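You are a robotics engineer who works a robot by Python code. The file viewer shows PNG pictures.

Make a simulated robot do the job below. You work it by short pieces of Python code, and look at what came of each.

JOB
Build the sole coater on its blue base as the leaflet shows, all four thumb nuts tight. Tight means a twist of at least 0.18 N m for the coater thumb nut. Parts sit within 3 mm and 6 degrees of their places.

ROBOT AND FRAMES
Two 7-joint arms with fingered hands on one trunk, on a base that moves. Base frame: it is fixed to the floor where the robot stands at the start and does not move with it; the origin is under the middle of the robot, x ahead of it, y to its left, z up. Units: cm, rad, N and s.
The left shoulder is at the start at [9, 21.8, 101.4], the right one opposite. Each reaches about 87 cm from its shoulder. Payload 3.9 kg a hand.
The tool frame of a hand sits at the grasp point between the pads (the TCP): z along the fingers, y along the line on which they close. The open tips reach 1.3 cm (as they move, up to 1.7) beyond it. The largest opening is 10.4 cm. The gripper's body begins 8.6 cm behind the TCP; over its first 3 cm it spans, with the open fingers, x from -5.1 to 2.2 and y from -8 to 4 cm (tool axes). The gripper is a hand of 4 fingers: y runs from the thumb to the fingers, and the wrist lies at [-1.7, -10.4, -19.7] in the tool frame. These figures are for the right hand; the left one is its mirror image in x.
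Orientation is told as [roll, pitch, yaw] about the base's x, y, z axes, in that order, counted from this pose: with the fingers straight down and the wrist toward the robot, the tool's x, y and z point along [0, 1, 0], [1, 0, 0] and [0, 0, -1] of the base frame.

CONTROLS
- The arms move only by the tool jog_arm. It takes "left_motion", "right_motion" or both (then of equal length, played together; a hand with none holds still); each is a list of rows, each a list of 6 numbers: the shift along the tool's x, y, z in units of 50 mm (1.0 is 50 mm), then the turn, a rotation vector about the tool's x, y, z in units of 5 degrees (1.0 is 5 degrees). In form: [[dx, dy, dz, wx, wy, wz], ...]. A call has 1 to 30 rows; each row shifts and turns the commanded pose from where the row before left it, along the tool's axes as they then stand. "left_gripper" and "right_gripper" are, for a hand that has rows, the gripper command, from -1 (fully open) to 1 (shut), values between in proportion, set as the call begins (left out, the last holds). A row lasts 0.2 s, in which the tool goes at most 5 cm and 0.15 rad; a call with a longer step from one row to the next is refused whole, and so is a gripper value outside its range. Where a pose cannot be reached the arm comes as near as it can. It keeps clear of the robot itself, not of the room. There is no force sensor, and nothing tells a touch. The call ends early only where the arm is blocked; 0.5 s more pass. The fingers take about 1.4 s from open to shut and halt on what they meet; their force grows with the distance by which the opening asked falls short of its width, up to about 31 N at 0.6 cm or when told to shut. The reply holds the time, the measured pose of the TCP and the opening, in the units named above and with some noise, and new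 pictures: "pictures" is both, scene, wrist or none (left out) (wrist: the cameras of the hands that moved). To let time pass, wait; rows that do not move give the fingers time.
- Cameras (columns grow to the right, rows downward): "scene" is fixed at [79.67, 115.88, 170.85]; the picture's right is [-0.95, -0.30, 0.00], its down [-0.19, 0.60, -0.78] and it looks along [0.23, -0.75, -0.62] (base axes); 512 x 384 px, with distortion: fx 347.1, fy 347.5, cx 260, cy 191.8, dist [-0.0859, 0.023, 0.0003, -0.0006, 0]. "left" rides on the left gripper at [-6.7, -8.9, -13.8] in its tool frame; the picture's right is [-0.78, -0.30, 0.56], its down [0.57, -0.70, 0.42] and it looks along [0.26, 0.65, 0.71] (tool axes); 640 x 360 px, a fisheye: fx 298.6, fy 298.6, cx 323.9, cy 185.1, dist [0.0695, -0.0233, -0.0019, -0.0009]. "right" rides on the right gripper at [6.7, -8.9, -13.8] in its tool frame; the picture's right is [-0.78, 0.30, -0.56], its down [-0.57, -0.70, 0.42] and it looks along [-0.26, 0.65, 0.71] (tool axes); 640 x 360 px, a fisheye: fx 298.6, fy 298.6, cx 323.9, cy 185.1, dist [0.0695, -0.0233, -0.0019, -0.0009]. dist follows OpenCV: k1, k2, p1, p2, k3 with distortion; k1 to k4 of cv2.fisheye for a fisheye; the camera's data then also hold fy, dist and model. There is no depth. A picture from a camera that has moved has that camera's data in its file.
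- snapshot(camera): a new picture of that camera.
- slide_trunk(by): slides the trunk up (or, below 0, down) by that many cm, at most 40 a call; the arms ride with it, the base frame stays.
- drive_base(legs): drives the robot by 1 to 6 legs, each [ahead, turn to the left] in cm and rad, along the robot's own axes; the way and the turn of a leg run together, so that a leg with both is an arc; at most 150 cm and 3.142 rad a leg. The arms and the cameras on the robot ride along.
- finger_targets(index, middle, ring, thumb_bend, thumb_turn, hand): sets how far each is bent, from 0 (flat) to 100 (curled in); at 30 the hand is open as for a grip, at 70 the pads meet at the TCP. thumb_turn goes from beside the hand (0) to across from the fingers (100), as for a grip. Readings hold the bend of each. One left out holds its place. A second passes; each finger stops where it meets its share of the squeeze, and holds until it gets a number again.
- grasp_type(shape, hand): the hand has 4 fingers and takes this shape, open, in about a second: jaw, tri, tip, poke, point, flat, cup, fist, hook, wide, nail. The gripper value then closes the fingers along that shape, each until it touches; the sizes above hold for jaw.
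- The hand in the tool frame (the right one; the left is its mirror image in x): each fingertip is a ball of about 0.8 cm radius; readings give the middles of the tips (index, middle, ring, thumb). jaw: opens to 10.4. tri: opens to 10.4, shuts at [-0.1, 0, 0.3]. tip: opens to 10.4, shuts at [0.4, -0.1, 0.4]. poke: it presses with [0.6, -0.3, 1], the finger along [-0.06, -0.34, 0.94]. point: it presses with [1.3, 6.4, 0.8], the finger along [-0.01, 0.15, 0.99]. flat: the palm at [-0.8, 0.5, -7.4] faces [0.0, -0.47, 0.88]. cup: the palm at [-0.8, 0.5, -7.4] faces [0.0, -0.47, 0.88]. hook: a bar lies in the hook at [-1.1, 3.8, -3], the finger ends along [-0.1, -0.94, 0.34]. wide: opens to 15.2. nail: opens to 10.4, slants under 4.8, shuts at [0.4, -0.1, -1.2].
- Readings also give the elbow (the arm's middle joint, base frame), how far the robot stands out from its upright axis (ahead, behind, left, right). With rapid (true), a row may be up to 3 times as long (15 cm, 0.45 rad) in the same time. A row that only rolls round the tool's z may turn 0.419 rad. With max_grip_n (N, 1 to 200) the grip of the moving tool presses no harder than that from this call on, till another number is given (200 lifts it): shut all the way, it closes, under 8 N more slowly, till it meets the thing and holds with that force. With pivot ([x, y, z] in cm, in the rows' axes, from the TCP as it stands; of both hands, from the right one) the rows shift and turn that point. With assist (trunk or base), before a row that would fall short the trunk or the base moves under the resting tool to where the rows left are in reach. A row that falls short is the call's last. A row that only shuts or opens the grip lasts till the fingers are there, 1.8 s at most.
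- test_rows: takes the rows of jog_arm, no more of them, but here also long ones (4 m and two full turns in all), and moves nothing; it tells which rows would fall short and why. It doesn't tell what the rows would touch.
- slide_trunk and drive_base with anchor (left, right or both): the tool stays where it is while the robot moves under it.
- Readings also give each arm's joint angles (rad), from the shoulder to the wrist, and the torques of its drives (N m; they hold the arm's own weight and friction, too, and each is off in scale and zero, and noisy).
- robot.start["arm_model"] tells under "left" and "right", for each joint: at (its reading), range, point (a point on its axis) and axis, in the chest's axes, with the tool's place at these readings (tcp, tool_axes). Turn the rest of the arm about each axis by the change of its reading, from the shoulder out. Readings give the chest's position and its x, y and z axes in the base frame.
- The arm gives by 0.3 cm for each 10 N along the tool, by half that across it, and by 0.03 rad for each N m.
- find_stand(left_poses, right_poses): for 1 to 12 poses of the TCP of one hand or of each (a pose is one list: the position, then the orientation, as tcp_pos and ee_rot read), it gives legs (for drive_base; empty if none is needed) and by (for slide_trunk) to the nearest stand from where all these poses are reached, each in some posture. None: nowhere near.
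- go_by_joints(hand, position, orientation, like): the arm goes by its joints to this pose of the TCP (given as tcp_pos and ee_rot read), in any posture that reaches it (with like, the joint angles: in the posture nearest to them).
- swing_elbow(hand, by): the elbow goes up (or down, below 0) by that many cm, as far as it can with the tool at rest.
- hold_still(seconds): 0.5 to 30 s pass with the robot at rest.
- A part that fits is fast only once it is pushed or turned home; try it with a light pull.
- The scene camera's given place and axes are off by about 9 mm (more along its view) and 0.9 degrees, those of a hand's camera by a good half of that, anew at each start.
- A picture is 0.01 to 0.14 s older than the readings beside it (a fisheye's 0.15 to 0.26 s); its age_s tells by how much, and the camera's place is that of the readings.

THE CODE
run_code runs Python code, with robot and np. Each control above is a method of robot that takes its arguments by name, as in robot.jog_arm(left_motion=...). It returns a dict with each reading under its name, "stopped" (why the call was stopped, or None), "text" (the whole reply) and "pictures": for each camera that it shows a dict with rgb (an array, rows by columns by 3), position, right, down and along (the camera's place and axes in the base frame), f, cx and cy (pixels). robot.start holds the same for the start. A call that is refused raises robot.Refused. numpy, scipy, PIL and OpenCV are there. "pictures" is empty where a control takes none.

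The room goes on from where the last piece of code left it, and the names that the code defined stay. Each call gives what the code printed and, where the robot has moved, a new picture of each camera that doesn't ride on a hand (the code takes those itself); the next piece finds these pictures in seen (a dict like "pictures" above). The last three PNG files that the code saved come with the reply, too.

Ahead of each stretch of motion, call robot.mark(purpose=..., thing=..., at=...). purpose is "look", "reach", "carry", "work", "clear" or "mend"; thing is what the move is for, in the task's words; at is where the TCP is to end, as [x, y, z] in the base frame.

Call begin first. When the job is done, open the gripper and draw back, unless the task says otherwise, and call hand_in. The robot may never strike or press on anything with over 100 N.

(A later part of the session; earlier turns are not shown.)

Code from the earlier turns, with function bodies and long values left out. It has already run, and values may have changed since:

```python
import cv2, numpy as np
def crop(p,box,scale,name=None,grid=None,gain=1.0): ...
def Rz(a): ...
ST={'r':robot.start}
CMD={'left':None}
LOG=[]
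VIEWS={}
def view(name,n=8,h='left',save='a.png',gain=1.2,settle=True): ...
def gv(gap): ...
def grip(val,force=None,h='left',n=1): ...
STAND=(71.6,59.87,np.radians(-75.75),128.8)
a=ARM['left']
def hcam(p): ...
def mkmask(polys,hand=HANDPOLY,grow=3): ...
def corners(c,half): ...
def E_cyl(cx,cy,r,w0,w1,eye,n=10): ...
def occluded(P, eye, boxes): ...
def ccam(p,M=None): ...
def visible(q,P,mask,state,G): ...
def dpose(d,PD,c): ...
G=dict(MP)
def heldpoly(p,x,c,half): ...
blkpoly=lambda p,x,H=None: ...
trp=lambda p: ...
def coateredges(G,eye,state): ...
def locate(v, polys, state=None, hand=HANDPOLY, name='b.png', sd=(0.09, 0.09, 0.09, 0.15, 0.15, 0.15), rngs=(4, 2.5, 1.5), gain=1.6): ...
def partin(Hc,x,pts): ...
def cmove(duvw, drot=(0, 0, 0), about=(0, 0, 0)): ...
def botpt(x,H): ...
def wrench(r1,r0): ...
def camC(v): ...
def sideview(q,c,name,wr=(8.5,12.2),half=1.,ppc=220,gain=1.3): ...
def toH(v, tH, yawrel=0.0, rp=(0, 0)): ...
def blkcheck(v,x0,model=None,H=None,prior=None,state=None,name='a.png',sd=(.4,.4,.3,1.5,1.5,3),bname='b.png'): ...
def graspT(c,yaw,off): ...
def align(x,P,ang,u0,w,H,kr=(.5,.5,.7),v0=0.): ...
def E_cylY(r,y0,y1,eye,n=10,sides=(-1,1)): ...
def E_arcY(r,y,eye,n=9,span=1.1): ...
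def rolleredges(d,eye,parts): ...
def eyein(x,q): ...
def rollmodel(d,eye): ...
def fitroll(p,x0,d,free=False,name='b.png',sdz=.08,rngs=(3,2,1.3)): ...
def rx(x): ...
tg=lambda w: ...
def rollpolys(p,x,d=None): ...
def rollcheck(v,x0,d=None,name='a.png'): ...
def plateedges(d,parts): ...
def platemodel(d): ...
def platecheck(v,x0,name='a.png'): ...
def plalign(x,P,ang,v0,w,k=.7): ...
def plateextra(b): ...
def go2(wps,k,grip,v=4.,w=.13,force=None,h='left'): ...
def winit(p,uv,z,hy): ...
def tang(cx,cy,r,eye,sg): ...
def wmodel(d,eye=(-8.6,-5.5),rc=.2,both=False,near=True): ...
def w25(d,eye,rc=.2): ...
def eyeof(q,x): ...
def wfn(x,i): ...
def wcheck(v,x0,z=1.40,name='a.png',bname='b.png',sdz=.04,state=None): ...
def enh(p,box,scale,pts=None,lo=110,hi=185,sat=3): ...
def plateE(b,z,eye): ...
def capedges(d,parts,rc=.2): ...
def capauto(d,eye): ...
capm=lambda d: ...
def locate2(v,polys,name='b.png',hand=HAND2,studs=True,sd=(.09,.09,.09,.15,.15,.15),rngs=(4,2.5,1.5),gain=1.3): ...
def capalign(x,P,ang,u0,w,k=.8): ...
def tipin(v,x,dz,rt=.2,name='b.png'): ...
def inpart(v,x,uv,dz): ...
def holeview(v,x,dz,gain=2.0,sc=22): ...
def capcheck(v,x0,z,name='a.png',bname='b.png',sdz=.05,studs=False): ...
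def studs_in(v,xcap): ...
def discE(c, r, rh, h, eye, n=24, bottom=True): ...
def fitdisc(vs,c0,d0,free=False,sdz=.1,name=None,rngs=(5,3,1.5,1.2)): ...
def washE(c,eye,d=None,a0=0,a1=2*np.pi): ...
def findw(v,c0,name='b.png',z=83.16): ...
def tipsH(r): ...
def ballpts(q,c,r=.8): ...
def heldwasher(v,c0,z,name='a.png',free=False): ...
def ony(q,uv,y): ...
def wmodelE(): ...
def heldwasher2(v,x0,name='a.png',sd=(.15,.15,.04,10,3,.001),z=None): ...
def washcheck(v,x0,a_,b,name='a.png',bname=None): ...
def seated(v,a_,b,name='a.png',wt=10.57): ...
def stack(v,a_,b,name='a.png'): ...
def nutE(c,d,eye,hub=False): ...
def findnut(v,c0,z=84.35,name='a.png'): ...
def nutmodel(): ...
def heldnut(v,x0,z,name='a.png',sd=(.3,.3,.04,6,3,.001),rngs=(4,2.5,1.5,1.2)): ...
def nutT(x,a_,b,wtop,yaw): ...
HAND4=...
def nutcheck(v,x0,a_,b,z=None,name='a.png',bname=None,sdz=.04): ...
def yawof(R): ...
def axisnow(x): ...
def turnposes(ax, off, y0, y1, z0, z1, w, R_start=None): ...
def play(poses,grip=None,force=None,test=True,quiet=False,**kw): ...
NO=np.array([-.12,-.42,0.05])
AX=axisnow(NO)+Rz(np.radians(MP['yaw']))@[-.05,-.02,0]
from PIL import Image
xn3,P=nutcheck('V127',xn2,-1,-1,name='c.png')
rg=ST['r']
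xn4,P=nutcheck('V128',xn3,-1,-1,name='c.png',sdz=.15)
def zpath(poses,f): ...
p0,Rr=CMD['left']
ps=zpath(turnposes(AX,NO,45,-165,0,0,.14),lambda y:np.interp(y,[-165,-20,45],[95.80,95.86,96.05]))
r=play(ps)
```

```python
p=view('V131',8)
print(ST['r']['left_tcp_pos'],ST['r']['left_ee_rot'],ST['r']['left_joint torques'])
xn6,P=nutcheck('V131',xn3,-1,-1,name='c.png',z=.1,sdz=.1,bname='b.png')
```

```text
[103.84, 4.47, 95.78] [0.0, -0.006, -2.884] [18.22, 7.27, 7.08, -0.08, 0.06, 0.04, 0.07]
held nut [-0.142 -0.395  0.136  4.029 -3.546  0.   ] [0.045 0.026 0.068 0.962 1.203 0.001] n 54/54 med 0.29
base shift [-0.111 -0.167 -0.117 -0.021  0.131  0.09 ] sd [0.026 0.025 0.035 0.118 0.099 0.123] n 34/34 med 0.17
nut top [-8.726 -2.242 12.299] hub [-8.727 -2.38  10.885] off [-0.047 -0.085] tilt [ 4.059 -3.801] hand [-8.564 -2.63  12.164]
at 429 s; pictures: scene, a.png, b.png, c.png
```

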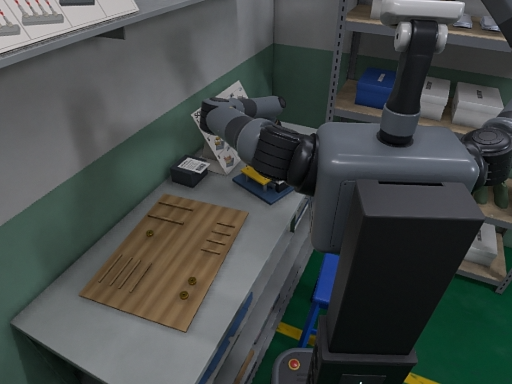

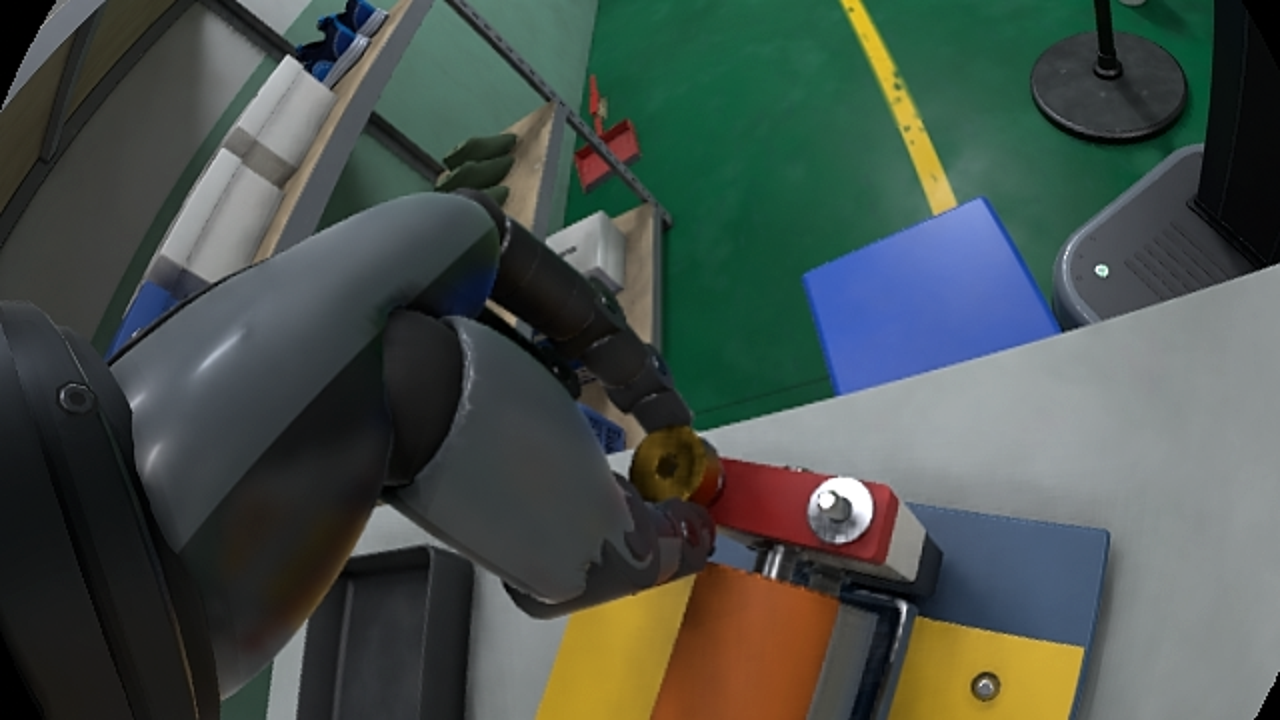

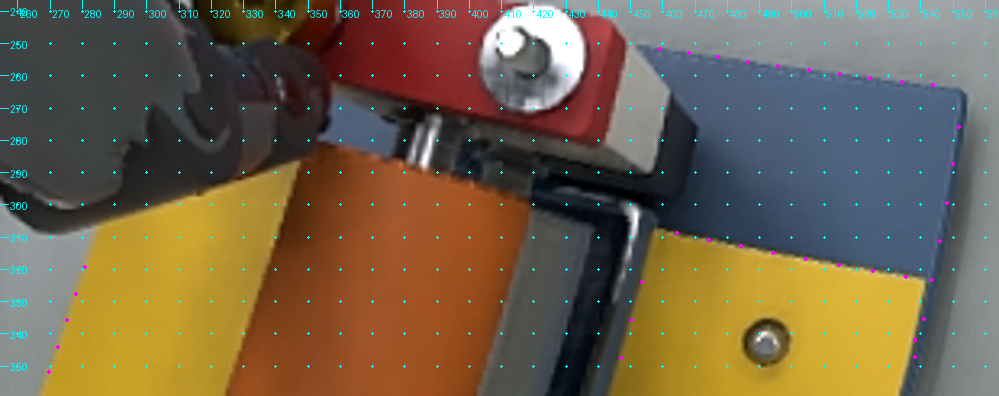

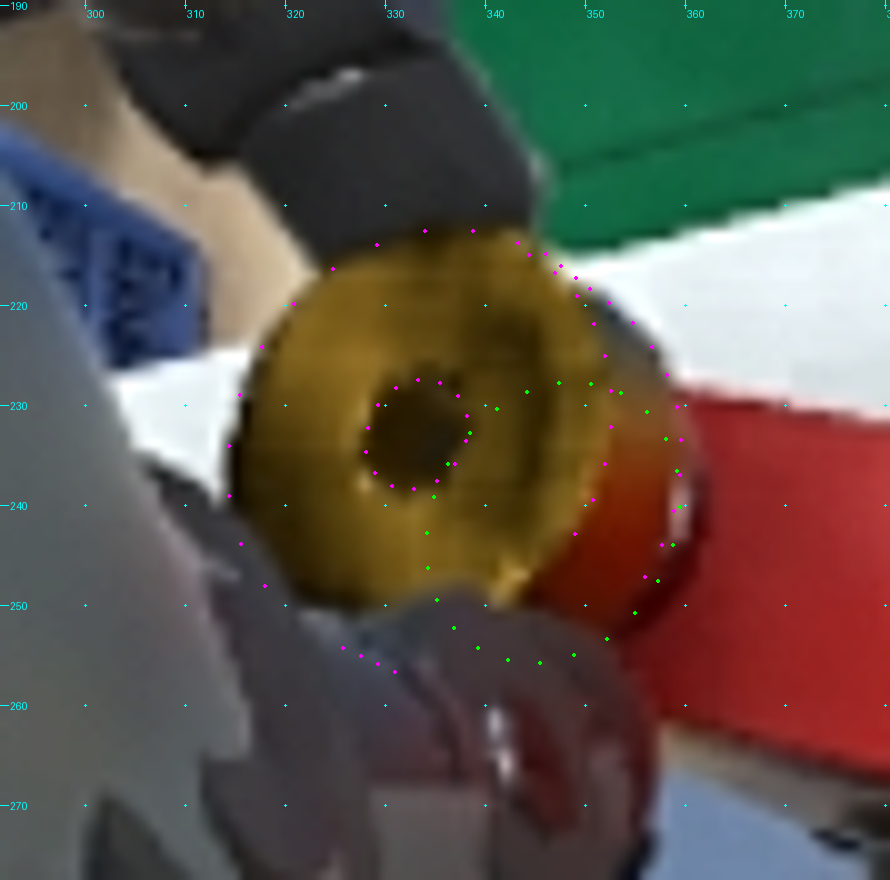

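```python
import io,contextlib
def nuth(v,a_,b,x0=None,name=None):
    x0=np.array([-.13,-.4,.1,3.5,-1.5,0]) if x0 is None else np.array(x0,float)
    with contextlib.redirect_stdout(io.StringIO()):
        x=heldnut(v,x0,x0[2],None,sd=(.3,.3,.15,6,3,.001))
        x[3:5]=[3.5,-1.5]
        x=heldnut(v,x,x[2],name,sd=(.3,.3,.15,.001,.001,.001),rngs=(2,1.5,1.2))
        Hc=locate2(v,[],name=None,hand=HAND4,studs=False)
    e=hcam(VIEWS[v])['position'];E=Hc[0]+Hc[1]@e;P=Hc[0]+Hc[1]@x[:3];d=P-E
    s=np.array([a_*G['sa'],b*G['sb']]);t=(s-E[:2])@d[:2]/(d[:2]@d[:2]);Q=E+t*d
    inh=Hc[1].T@(Q-Hc[0])
    print(v,'top w %.3f'%Q[2],'miss',(Q[:2]-s).round(3),'free fit',P.round(3),'in hand',inh.round(2),'hand',Hc[0].round(2))
    return Q[2],inh,Hc
for v in ['V125','V126','V127','V128','V129','V131']: nuth(v,-1,-1)
def wrench6(r1,r0,off=None):
    q=np.array(r1['left_joint angles']);t,R_,Ps,As=a.fk(q)
    o=NO if off is None else off
    t=t+R_@np.array([o[1],o[0],.4])
    J=np.r_[np.cross(As,t-Ps).T/100,As.T].T
    dt=np.array(r1['left_joint torques'])-np.array(r0['left_joint torques'])
    sd=np.array([.7,.7,.5,.5,.08,.08,.05]);pr=np.array([30,30,30,.08,.08,2.])
    A=np.r_[J/sd[:,None],np.diag(1/pr)];bb=np.r_[dt/sd,np.zeros(6)]
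    F=np.linalg.lstsq(A,bb,rcond=None)[0];S=np.sqrt(np.diag(np.linalg.inv(A.T@A)))
    return np.r_[Rz(STAND[2])@F[:3],F[5]].round(2),S[[0,1,2,5]].round(2)
print(wrench6(VIEWS['V127']['read'],VIEWS['V128']['read']))
```

```text
V125 top w 12.237 miss [-0.005 -0.007] free fit [-8.846 -2.187 12.494] in hand [ 0.02 -0.32 -0.14] hand [-8.4  -2.17 12.37]
V126 top w 12.288 miss [0.007 0.009] free fit [-8.811 -2.187 12.508] in hand [-0.01 -0.33 -0.11] hand [-8.37 -2.17 12.4 ]
V127 top w 12.296 miss [-0.066  0.018] free fit [-8.738 -2.246 12.338] in hand [-0.07 -0.33 -0.06] hand [-8.57 -2.57 12.36]
V128 top w 12.334 miss [-0.083  0.022] free fit [-8.755 -2.24  12.379] in hand [-0.17 -0.34  0.09] hand [-8.66 -2.64 12.24]
V129 top w 12.346 miss [-0.005 -0.001] free fit [-8.646 -2.471 12.578] in hand [ 0.09 -0.56  0.16] hand [-9.25 -2.21 12.19]
V131 top w 12.242 miss [-0.045  0.012] free fit [-8.678 -2.105 12.48 ] in hand [-0.12 -0.37  0.08] hand [-8.56 -2.63 12.16]
(array([-1.83,  0.47, -3.25, -0.01]), array([0.52, 0.5 , 0.98, 0.07]))
at 429 s; pictures: none, as the robot has not moved
```

```python
AX=np.array([104.24,4.66,0.])
def st(r): return 'tips %s %s gap %.2f wrist %s'%(r['left_fingertips'][0],r['left_fingertips'][3],r['left_finger_gap'],r['left_joint torques'][4:])
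def cyc_back(y0,y1,z0,z1,gap=3.5):
    rg=ST['r'];r=grip(gv(gap));print('load that was on the hand',wrench6(rg,r)[0])
    return play(turnposes(AX,NO,y0,y1,z0,z1,.145))
r=cyc_back(-165,35,95.80,95.99)
p=view('V132',8,save=None);nuth('V132',-1,-1)
r=grip(1,10);print(st(r))
ps=zpath(turnposes(AX,NO,35,-165,0,0,.14),lambda y:np.interp(y,[-165,-20,35],[95.76,95.83,95.97]))
r=play(ps)
p=view('V133',8);print(st(ST['r']));nuth('V133',-1,-1,name='c.png')
```

```text
t 430.7 gap 3.62 tips [[-0.86, 2.42, 0.37], [1.04, -0.46, -4.53], [2.99, -0.69, -5.58], [-0.05, -2.57, 0.34]] bend [57.0, 93.0, 96.0, 56.0, 100.0] tcp [103.77, 4.55, 95.82] None
load that was on the hand [-1.64  0.83 -1.27  0.01]
t 436.5 rows 26 tcp [103.85, 5.35, 96.05] [ 0.1  0.1 34.9] err [-0.25  0.28  0.06] gap 3.62 tips [-0.86, 2.42, 0.37] [-0.05, -2.57, 0.34] elbow [108.26, 32.3, 123.37]
V132 top w 12.352 miss [0.028 0.002] free fit [-8.639 -2.448 12.558] in hand [-0.03 -0.39 -0.02] hand [-8.99 -2.08 12.37]
t 438.5 gap 2.25 tips [[-0.72, 1.7, 0.47], [1.11, -0.4, -5.13], [2.99, -0.65, -5.81], [0.11, -1.87, 0.22]] bend [64.0, 96.0, 98.0, 61.0, 100.0] tcp [103.86, 5.33, 96.03] None
tips [-0.72, 1.7, 0.47] [0.11, -1.87, 0.22] gap 2.25 wrist [-0.8, -0.88, -0.04]
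t 444.1 rows 26 tcp [103.95, 4.48, 96.02] [   0.    -0.5 -165.1] err [-0.28  0.26  0.26] gap 2.07 tips [-0.8, 1.51, 0.41] [-0.06, -1.86, 0.32] elbow [117.08, 38.13, 128.97]
tips [-0.8, 1.51, 0.41] [-0.05, -1.97, 0.3] gap 2.07 wrist [-0.19, 1.06, -0.06]
V133 top w 12.236 miss [-0.101  0.028] free fit [-8.784 -2.276 12.224] in hand [-0.02 -0.44 -0.12] hand [-8.5  -2.6  12.35]
at 445 s; pictures: scene, a.png, c.png
```

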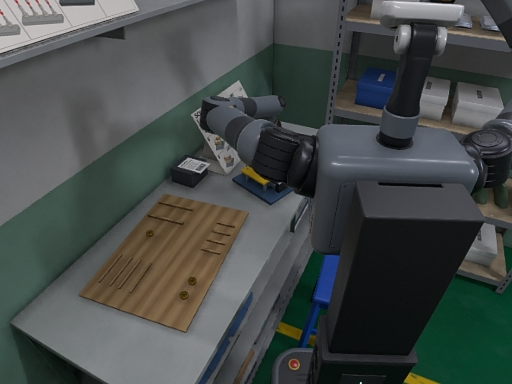

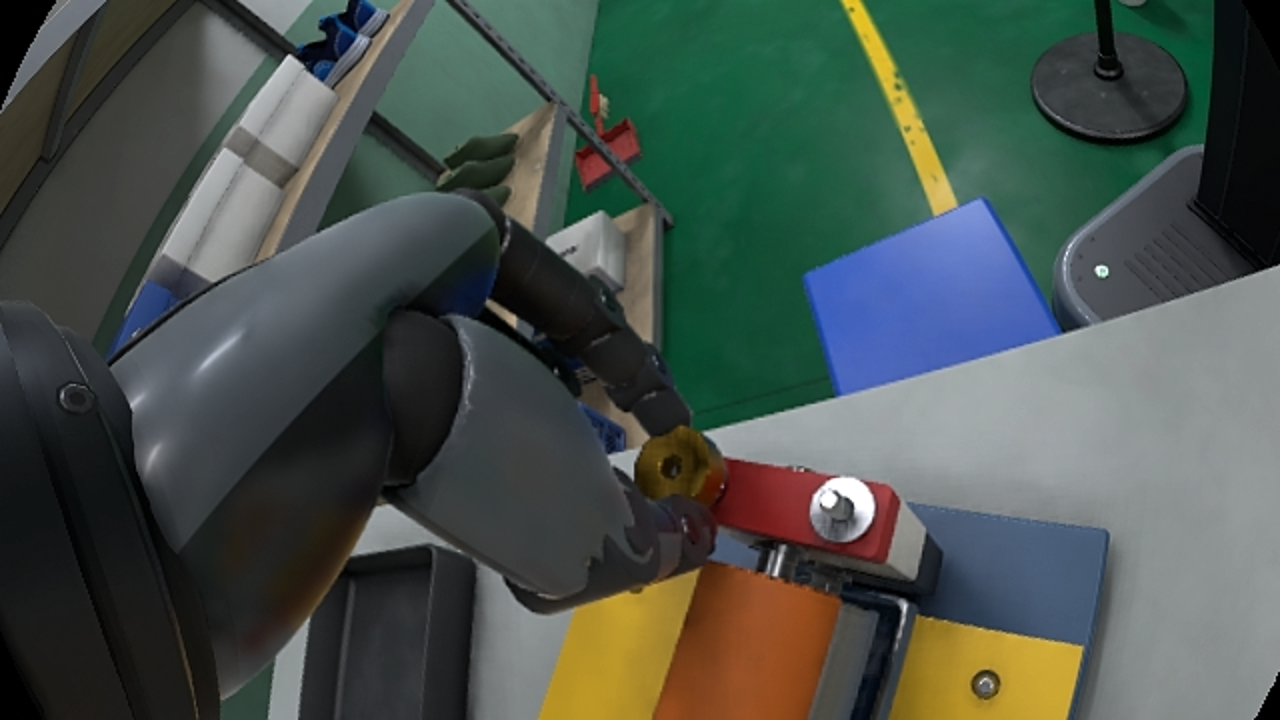

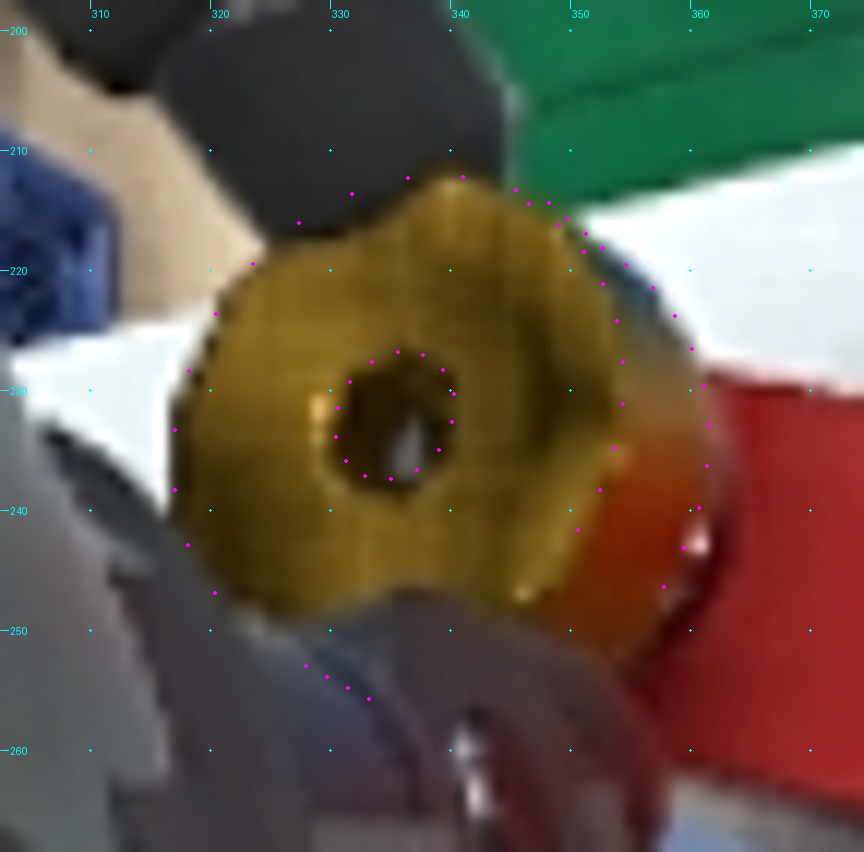

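```python
rg=ST['r'];r=grip(gv(3.5))
p=view('V134',8,save=None);print('load that was on the hand',wrench6(rg,ST['r'])[0]);nuth('V134',-1,-1,name='c.png')
ims=[]
for v in ['V128','V134']:
    crop(VIEWS[v],(300,195,450,290),7,'t_%s.png'%v,None,1.6)
    ims.append(np.array(Image.open('t_%s.png'%v).convert('RGB')))
Image.fromarray(np.concatenate(ims,0)).save('b.png')
```

```text
t 446.2 gap 3.59 tips [[-0.86, 2.42, 0.48], [1.17, -0.41, -4.6], [2.96, -0.76, -5.5], [-0.05, -2.73, 0.37]] bend [58.0, 93.0, 95.0, 56.0, 100.0] tcp [104.0, 4.5, 96.01] None
load that was on the hand [-1.18 -3.63 -1.12  0.07]
V134 top w 12.244 miss [-0.058  0.016] free fit [-8.698 -2.134 12.442] in hand [-0.07 -0.44 -0.05] hand [-8.49 -2.65 12.29]
at 447 s; pictures: scene, t_V128.png, t_V134.png, b.png
```

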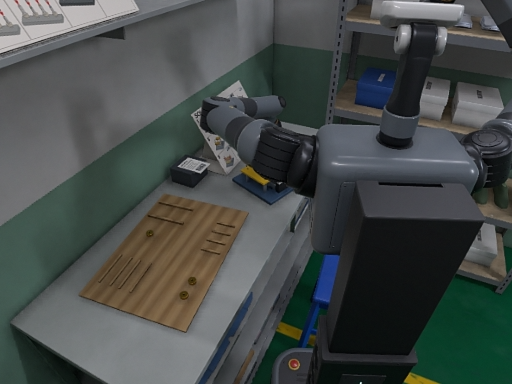

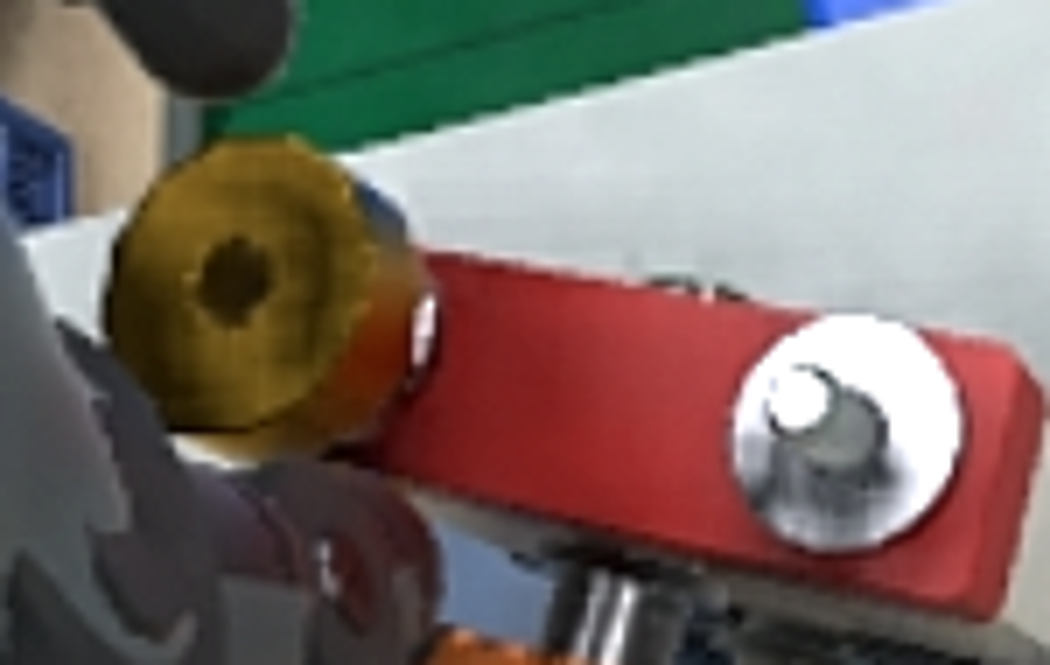

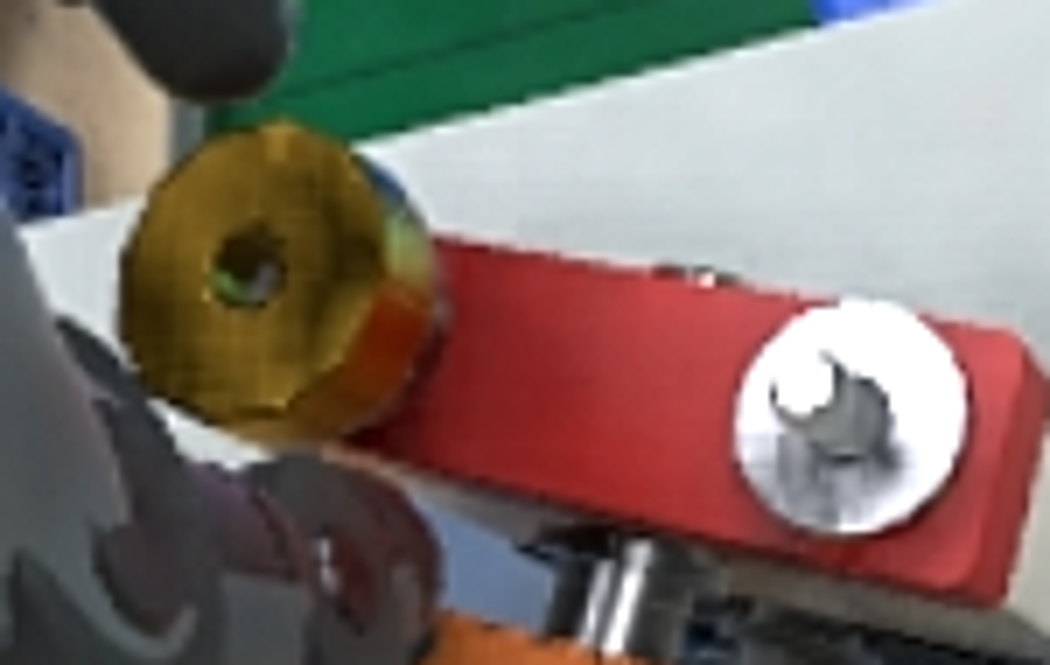

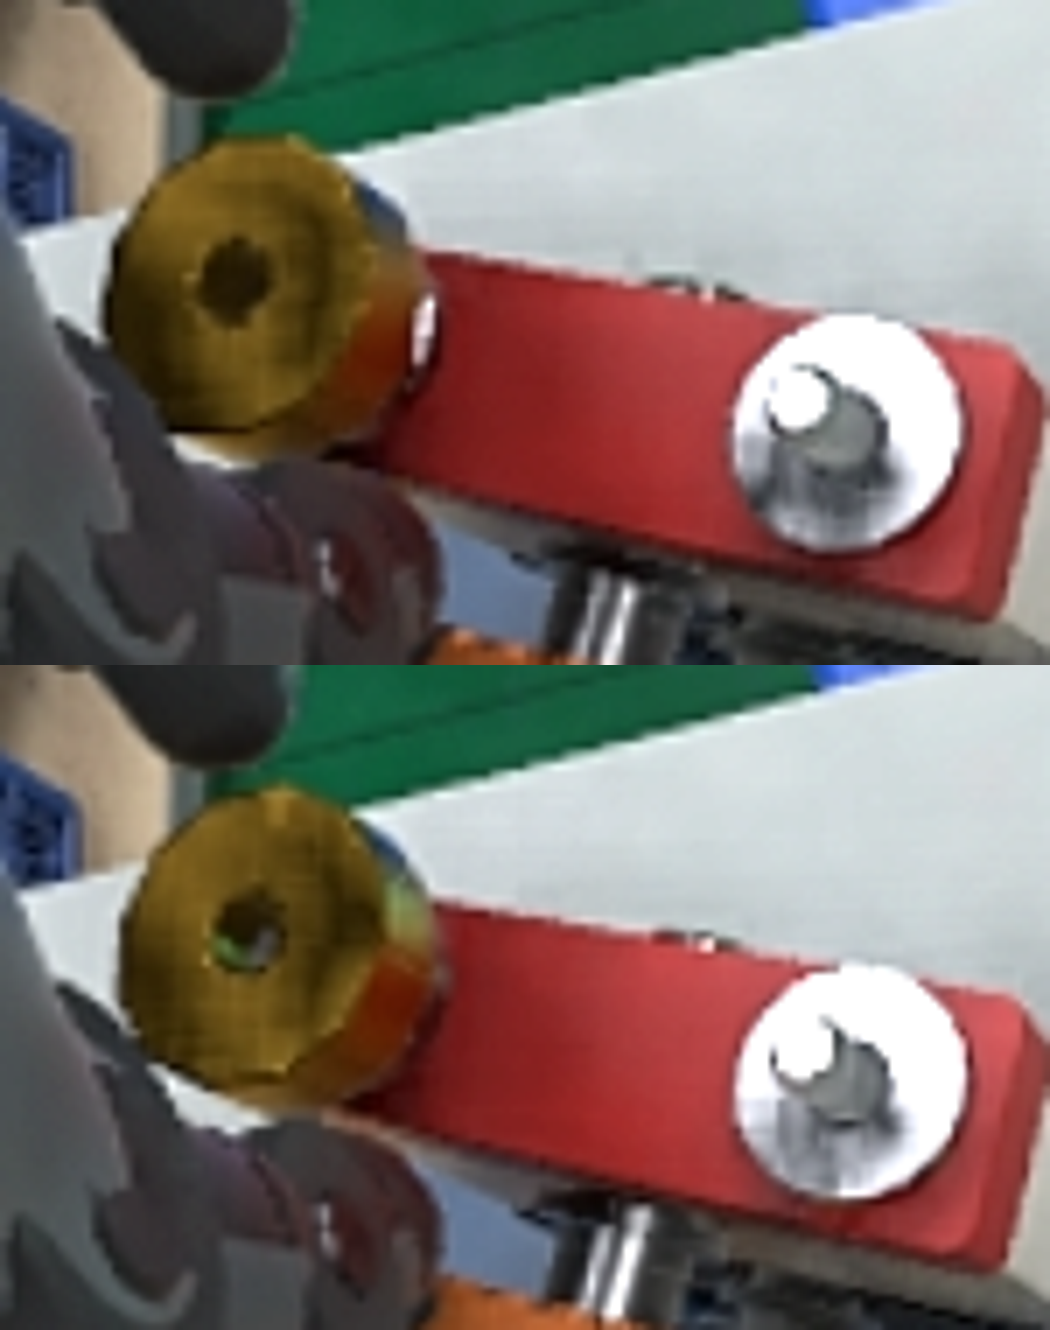

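```python
r=play(turnposes(AX,NO,-165,35,95.76,95.70,.145))
p=view('V135',8,save=None);nuth('V135',-1,-1)
r=grip(1,10);print(st(r))
r=play(turnposes(AX,NO,35,-165,95.70,95.62,.14))
p=view('V136',8,save=None);print(st(ST['r']));nuth('V136',-1,-1,name='c.png')
```

```text
t 452.4 rows 26 tcp [103.83, 5.28, 95.92] [-0.1 -0.2 34.7] err [-0.27  0.21  0.22] gap 3.59 tips [-0.86, 2.42, 0.48] [-0.05, -2.73, 0.37] elbow [107.66, 32.33, 123.57]
V135 top w 12.313 miss [0.028 0.002] free fit [-8.642 -2.421 12.48 ] in hand [ 0.03 -0.4   0.16] hand [-9.02 -2.14 12.15]
t 454.4 gap 2.4 tips [[-0.77, 1.65, 0.44], [1.12, -0.33, -5.1], [3.01, -0.68, -5.94], [-0.05, -1.89, 0.21]] bend [63.0, 96.0, 98.0, 61.0, 100.0] tcp [103.89, 5.17, 95.8] None
tips [-0.77, 1.65, 0.44] [-0.05, -1.89, 0.21] gap 2.40 wrist [-0.74, -0.93, -0.08]
t 460.0 rows 26 tcp [104.08, 4.3, 95.89] [   0.5   -0.2 -165.4] err [-0.15  0.08  0.27] gap 1.94 tips [-0.8, 1.63, 0.38] [-0.05, -1.89, 0.24] elbow [116.98, 37.7, 129.1]
tips [-0.8, 1.63, 0.38] [0.01, -1.76, 0.31] gap 1.93 wrist [-0.33, 1.2, -0.12]
V136 top w 12.142 miss [-0.079  0.022] free fit [-8.732 -2.173 12.277] in hand [ 0.02 -0.46 -0.05] hand [-8.44 -2.6  12.2 ]
at 461 s; pictures: scene, c.png
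```

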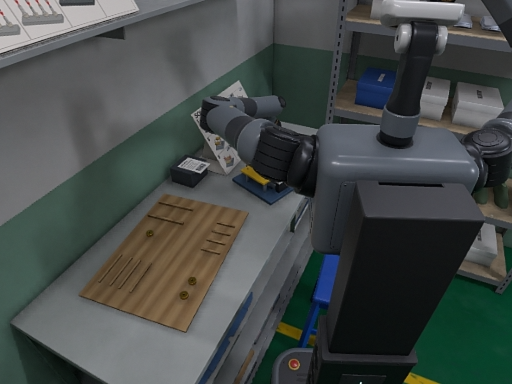

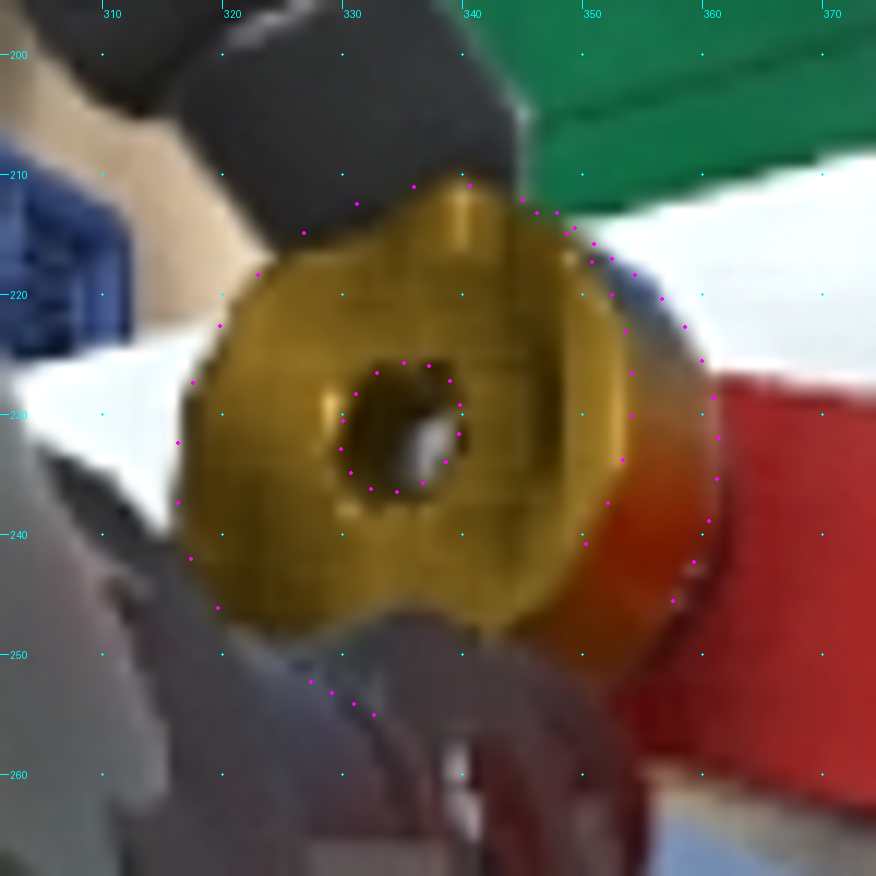

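```python
rg=ST['r'];r=grip(gv(3.5))
p=view('V137',8,save=None);print(st(ST['r']));print('load that was on the hand',wrench6(rg,ST['r'])[0]);nuth('V137',-1,-1,name='c.png')
crop(VIEWS['V137'],(300,195,450,290),7,'b.png',None,1.6)
```

```text
t 461.9 gap 3.48 tips [[-0.95, 2.37, 0.37], [1.18, -0.39, -4.64], [3.02, -0.7, -5.55], [0.05, -2.71, 0.29]] bend [57.0, 94.0, 96.0, 57.0, 100.0] tcp [103.91, 4.34, 95.84] None
tips [-0.95, 2.37, 0.37] [0.05, -2.71, 0.29] gap 3.51 wrist [-0.2, 0.2, -0.01]
load that was on the hand [-0.54 -4.35 -0.79  0.04]
V137 top w 12.113 miss [-0.069  0.019] free fit [-8.675 -2.009 12.479] in hand [-0.1  -0.54 -0.06] hand [-8.45 -2.74 12.18]
at 462 s; pictures: scene, c.png, b.png
```

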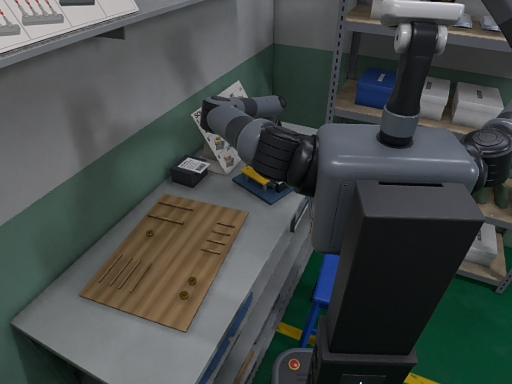

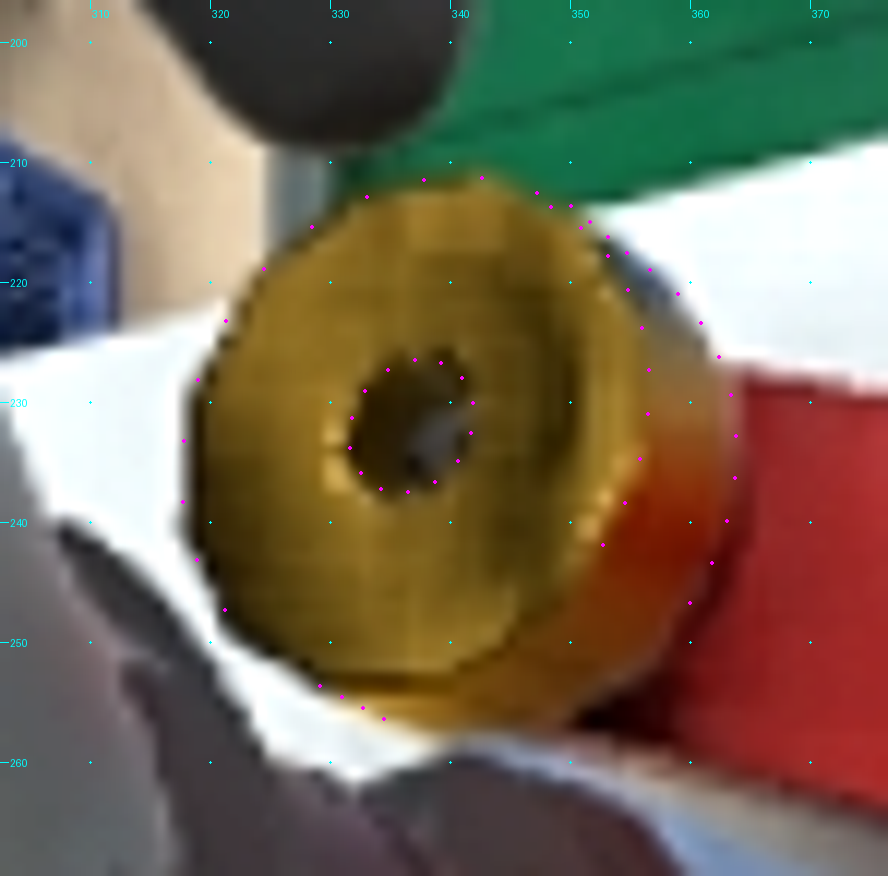

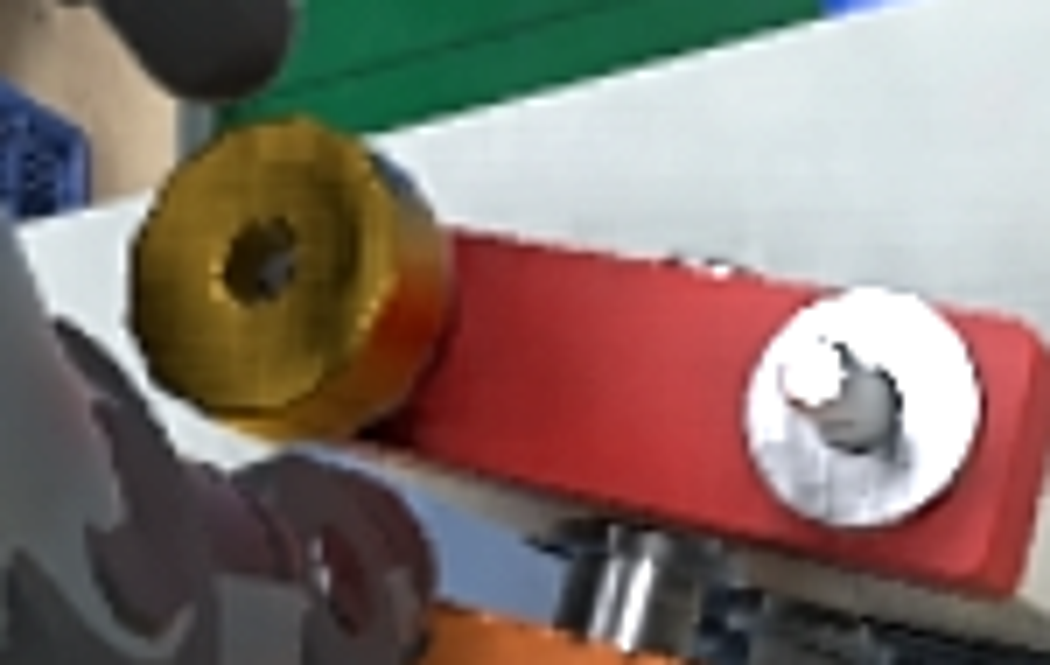

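```python
def twist(r):
    q=np.array(r['left_joint angles']);t,R_,Ps,As=a.fk(q)
    M=np.linalg.solve(As[4:],np.array(r['left_joint torques'][4:]))
    pn=t+R_@np.array([NO[1],NO[0],.4]);l=pn-Ps[5];l/=np.linalg.norm(l)
    return M@l/abs(l[2]),R_.T@M
for v in ['V12%d'%i for i in range(4,10)]+['V13%d'%i for i in range(0,8)]:
    r=VIEWS[v]['read'];m,M=twist(r);print(v,'yaw %.0f gap %.1f'%(np.degrees(r['left_ee_rot'][2]),r['left_finger_gap']),'m %.3f'%m,M.round(2))
s=[robot.snapshot(camera='left') for i in range(3)]
print([k for k in s[0].keys()][:40])
```

```text
V124 yaw -28 gap 1.8 m 0.139 [-0.98 -0.04  0.06]
V125 yaw -95 gap 1.8 m 0.014 [-0.56  0.35 -0.22]
V126 yaw -95 gap 1.8 m 0.014 [-0.56  0.35 -0.22]
V127 yaw -166 gap 1.8 m -0.033 [-0.08  0.12 -0.1 ]
V128 yaw -166 gap 3.6 m -0.068 [ 0.05  0.32 -0.23]
V129 yaw 45 gap 3.6 m 0.325 [-1.15 -0.59  0.51]
V130 yaw -165 gap 2.1 m 0.023 [-0.15 -0.03  0.02]
V131 yaw -165 gap 2.1 m -0.080 [-0.04 -0.02 -0.07]
V132 yaw 35 gap 3.6 m 0.247 [-0.98 -0.56  0.43]
V133 yaw -165 gap 2.1 m -0.125 [-0.12  0.89 -0.6 ]
V134 yaw -165 gap 3.6 m -0.055 [ 0.17  0.21 -0.15]
V135 yaw 35 gap 3.6 m 0.257 [-1.05 -0.56  0.44]
V136 yaw -165 gap 1.9 m -0.101 [-0.03  1.06 -0.65]
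V137 yaw -165 gap 3.5 m -0.056 [ 0.17  0.21 -0.15]
['stopped', 'text', 'taken', 'pictures']
at 462 s; pictures: none, as the robot has not moved
```

```python
RS=[x[1] for x in LOG]+[v['read'] for v in VIEWS.values() if 'read' in v]
u_={}
for r in RS:
    if 'left_joint angles' in r: u_[r['time_s']]=r
RS=list(u_.values());print(len(RS))
def wfeat(r):
    q=np.array(r['left_joint angles']);t,R_,Ps,As=a.fk(q);g=np.array([0,0,1.])
    v7=[R_[:,i] for i in range(3)];v6=[As[6],np.cross(As[5],As[6]),As[5]];v5=[As[5],np.cross(As[4],As[5])]
    f=lambda ax,vs:[np.cross(v,g)@ax for v in vs]+[1.]
    return [np.array(f(As[4],v7+v6[:2]+v5)),np.array(f(As[5],v7+v6[:2])),np.array(f(As[6],v7))]
FE=[wfeat(r) for r in RS];WM=[]
free=np.array([r['left_finger_gap']>2.9 for r in RS])
for j in range(3):
    X=np.array([f[j] for f in FE]);y=np.array([r['left_joint torques'][4+j] for r in RS]);w=np.where(free,1.,.4)
    for it in range(20):
        c=np.linalg.solve((X*w[:,None]).T@X+1e-3*np.eye(X.shape[1]),(X*w[:,None]).T@y);e=y-X@c;w=np.where(free,1.,.4)/(1+(e/.06)**2)
    WM.append(c);print(j,c.round(2),'mad',np.median(abs(e)).round(3))
def twist(r):
    q=np.array(r['left_joint angles']);t,R_,Ps,As=a.fk(q);f=wfeat(r)
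    M=np.linalg.solve(As[4:],np.array(r['left_joint torques'][4:])-[f[j]@WM[j] for j in range(3)])
    pn=t+R_@np.array([NO[1],NO[0],.4]);l=pn-Ps[5];l/=np.linalg.norm(l)
    return -(M@l)/l[2]
for v in ['V12%d'%i for i in range(0,10)]+['V13%d'%i for i in range(0,8)]:
    r=VIEWS[v]['read'];print(v,'yaw %.0f gap %.1f'%(np.degrees(r['left_ee_rot'][2]),r['left_finger_gap']),'cw twist %.3f'%twist(r))
print(np.std([twist(r) for r in RS if r['left_finger_gap']>2.9]))
```

```text
264
0 [-0.05  0.27  0.12 -0.26  0.03 -0.61 -0.08 -0.16] mad 0.032
1 [-0.08  0.42  0.67 -0.79  0.19  0.17] mad 0.058
2 [ 0.14 -0.09  0.06  0.08] mad 0.019
V120 yaw -28 gap 1.7 cw twist 0.036
V121 yaw -28 gap 1.7 cw twist -0.027
V122 yaw -28 gap 1.9 cw twist 0.014
V123 yaw -28 gap 1.8 cw twist 0.012
V124 yaw -28 gap 1.8 cw twist 0.005
V125 yaw -95 gap 1.8 cw twist 0.011
V126 yaw -95 gap 1.8 cw twist 0.011
V127 yaw -166 gap 1.8 cw twist 0.048
V128 yaw -166 gap 3.6 cw twist 0.014
V129 yaw 45 gap 3.6 cw twist 0.069
V130 yaw -165 gap 2.1 cw twist 0.093
V131 yaw -165 gap 2.1 cw twist -0.009
V132 yaw 35 gap 3.6 cw twist 0.005
V133 yaw -165 gap 2.1 cw twist -0.055
V134 yaw -165 gap 3.6 cw twist 0.014
V135 yaw 35 gap 3.6 cw twist 0.013
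V136 yaw -165 gap 1.9 cw twist -0.031
V137 yaw -165 gap 3.5 cw twist 0.014
0.04061691049497095
at 462 s; pictures: none, as the robot has not moved
```

```python
ps=turnposes(AX+[.03,.09,0],NO,-165,35,95.62,95.62,.145);AX=AX+[.03,.09,0]
r=play(ps)
p=view('V138',8,save=None);nuth('V138',-1,-1);print('twist',twist(ST['r']))
r=grip(1,12);print(st(r),'twist',twist(r))
YW=35;ZW=95.62
def chunk(dy,force=None,w=.14,pitch=.11):
    global YW,ZW
    z1=ZW-pitch*dy/360;r=play(turnposes(AX,NO,YW,YW-dy,ZW,z1,w),force=force,grip=1 if force else None,quiet=True);YW-=dy;ZW=z1
    print('yaw',YW,'t',r['time_s'],'err',(np.array(r['left_tcp_pos'])-CMD['left'][0]).round(2),np.degrees(r['left_ee_rot']).round(1),st(r),'twist %.3f'%twist(r));return twist(r)
for k in range(3):
    if chunk(200/3)>.12: break
p=view('V139',8);print(st(ST['r']),twist(ST['r']));nuth('V139',-1,-1,name='c.png')
```

```text
t 468.1 rows 26 tcp [103.7, 5.24, 95.9] [ 0.1  0.2 34.7] err [-0.43  0.08  0.28] gap 3.51 tips [-0.95, 2.37, 0.37] [0.05, -2.71, 0.29] elbow [108.19, 32.02, 123.79]
V138 top w 12.251 miss [0.015 0.001] free fit [-8.648 -2.491 12.513] in hand [-0.06 -0.43  0.  ] hand [-9.02 -2.04 12.25]
twist 0.009467241231821348
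t 470.9 gap 2.16 tips [[-0.81, 1.57, 0.34], [1.13, -0.3, -5.72], [3.02, -0.54, -6.37], [0.11, -1.89, 0.12]] bend [64.0, 100.0, 100.0, 61.0, 100.0] tcp [103.75, 5.21, 95.88] None
tips [-0.81, 1.57, 0.34] [0.11, -1.89, 0.12] gap 2.16 wrist [-0.92, -0.57, -0.03] twist 0.02859172195936102
yaw -31.66666666666667 t 473.4 err [-0.33  0.11  0.26] [  0.1   0.2 -31.9] tips [-0.81, 1.57, 0.34] [0.07, -1.9, 0.19] gap 2.15 wrist [-1.49, 0.24, 0.12] twist 0.026
yaw -98.33333333333334 t 475.9 err [-0.29  0.17  0.27] [  0.2   0.  -99. ] tips [-0.81, 1.53, 0.34] [-0.01, -2.07, 0.25] gap 2.15 wrist [-0.89, 1.29, 0.07] twist 0.098
yaw -165.0 t 478.2 err [-0.32  0.11  0.31] [   0.6   -0.2 -165.2] tips [-0.81, 1.53, 0.34] [-0.01, -2.07, 0.25] gap 2.06 wrist [0.09, 0.76, -0.03] twist 0.009
tips [-0.81, 1.53, 0.34] [-0.01, -2.07, 0.25] gap 2.06 wrist [-0.08, 1.1, -0.05] -0.050974597419453864
V139 top w 12.057 miss [-0.092  0.024] free fit [-8.728 -2.101 12.288] in hand [-0.08 -0.42 -0.2 ] hand [-8.55 -2.64 12.26]
at 479 s; pictures: scene, a.png, c.png
```

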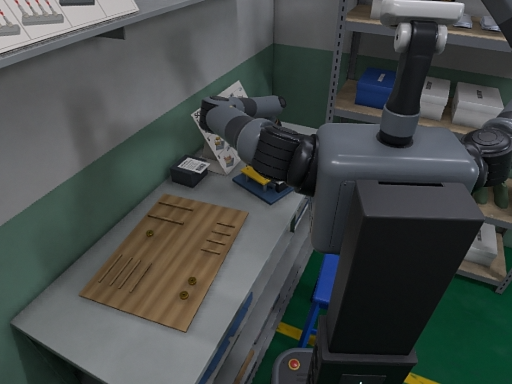

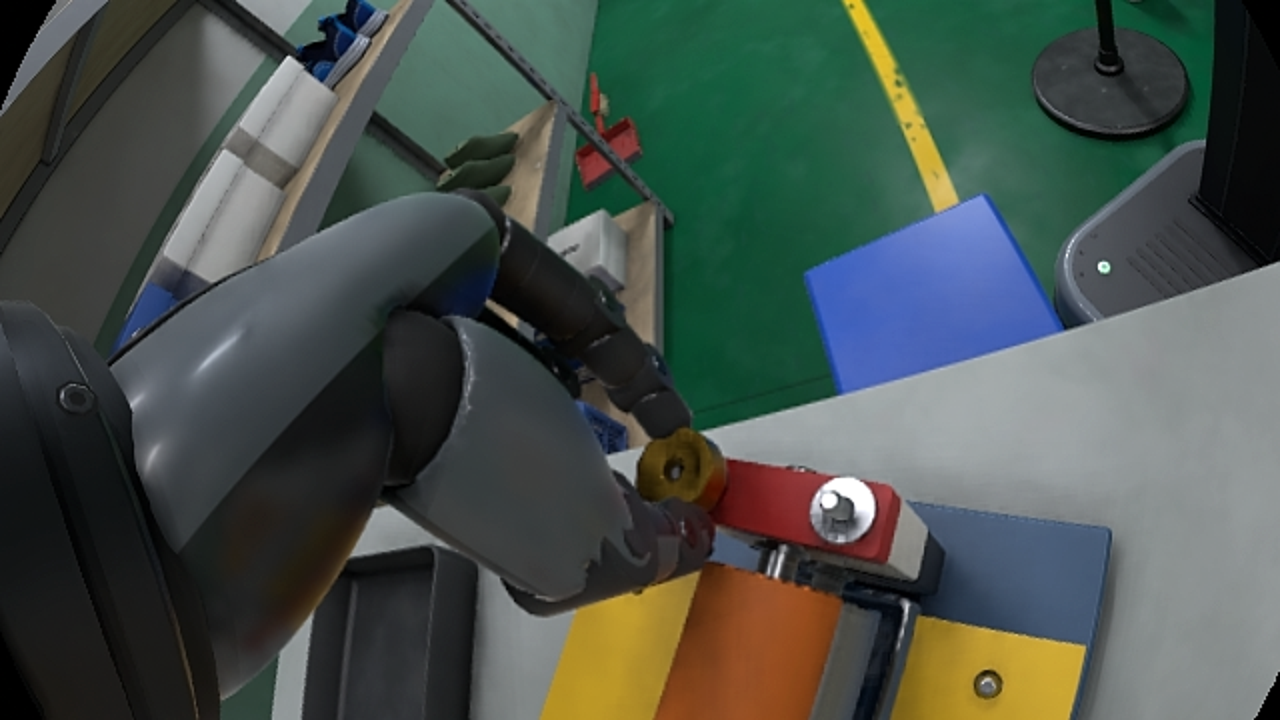

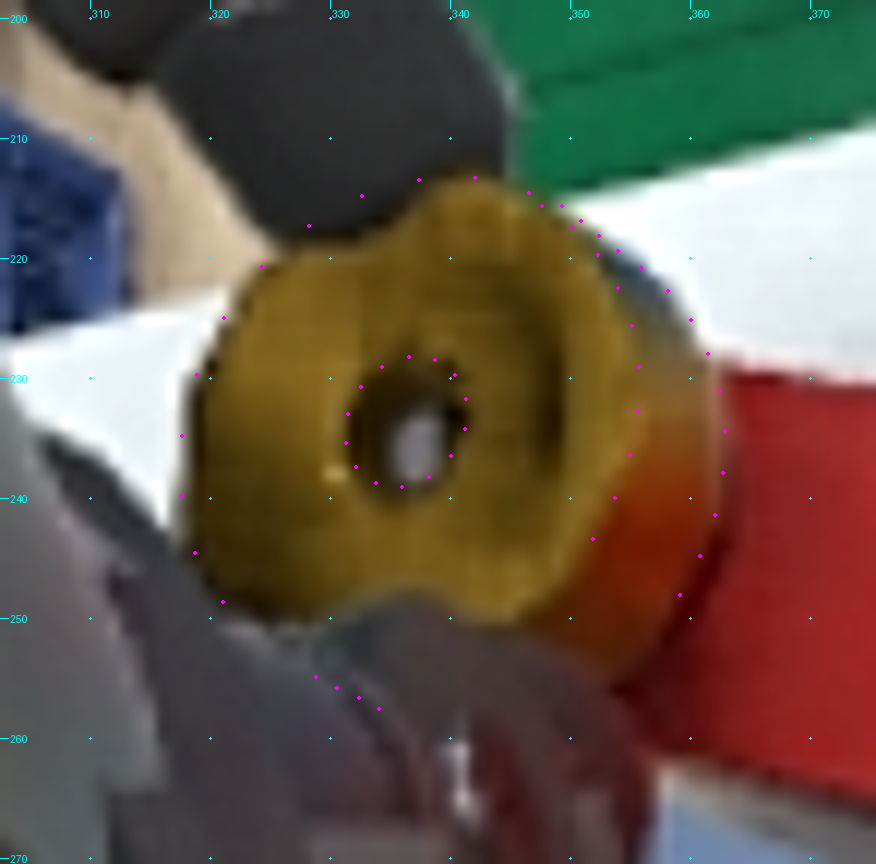

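```python
r=cyc_back(-165,35,ZW,95.45);YW=35;ZW=95.45
p=view('V140',8,save=None);nuth('V140',-1,-1);print('twist',twist(ST['r']))
r=grip(1,12);print(st(r),'twist',twist(r))
for k in range(3):
    if chunk(200/3)>.13: break
p=view('V141',8);print(st(ST['r']),twist(ST['r']));nuth('V141',-1,-1,name='c.png')
```

```text
t 480.2 gap 3.59 tips [[-0.89, 2.43, 0.39], [1.08, -0.28, -4.69], [3.0, -0.66, -5.5], [0.11, -2.74, 0.33]] bend [58.0, 93.0, 96.0, 57.0, 100.0] tcp [103.82, 4.4, 96.02] None
load that was on the hand [-1.37 -3.94  1.75  0.  ]
t 486.0 rows 26 tcp [103.84, 5.23, 95.96] [ 0.2  0.2 34.6] err [-0.29  0.07  0.51] gap 3.64 tips [-0.89, 2.43, 0.39] [0.11, -2.74, 0.33] elbow [107.88, 32.41, 122.08]
V140 top w 12.200 miss [0.027 0.002] free fit [-8.645 -2.398 12.34 ] in hand [ 0.04 -0.44 -0.05] hand [-9.06 -2.13 12.26]
twist 0.008394345010466065
t 488.0 gap 2.15 tips [[-0.8, 1.74, 0.37], [1.1, -0.3, -4.99], [3.02, -0.64, -5.87], [0.14, -1.71, 0.37]] bend [63.0, 96.0, 98.0, 63.0, 100.0] tcp [103.8, 5.28, 95.96] None
tips [-0.8, 1.74, 0.37] [0.14, -1.71, 0.37] gap 2.15 wrist [-0.79, -1.09, -0.04] twist 0.02876685980888449
yaw -31.66666666666667 t 490.5 err [-0.46  0.18  0.54] [  0.2  -0.1 -32.4] tips [-0.8, 1.74, 0.37] [0.08, -1.75, 0.29] gap 2.06 wrist [-1.54, -0.01, 0.07] twist 0.055
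yaw -98.33333333333334 t 492.9 err [-0.21  0.23  0.54] [  0.2   0.  -98.7] tips [-0.79, 1.55, 0.35] [-0.06, -1.89, 0.34] gap 1.93 wrist [-0.89, 1.44, 0.02] twist 0.172
tips [-0.79, 1.55, 0.35] [-0.06, -1.89, 0.34] gap 1.93 wrist [-0.93, 1.41, 0.08] 0.0985781868267071
V141 top w 12.085 miss [0.031 0.039] free fit [-8.719 -2.2   12.202] in hand [ 0.   -0.36 -0.24] hand [-8.31 -2.14 12.33]
at 493 s; pictures: scene, a.png, c.png
```

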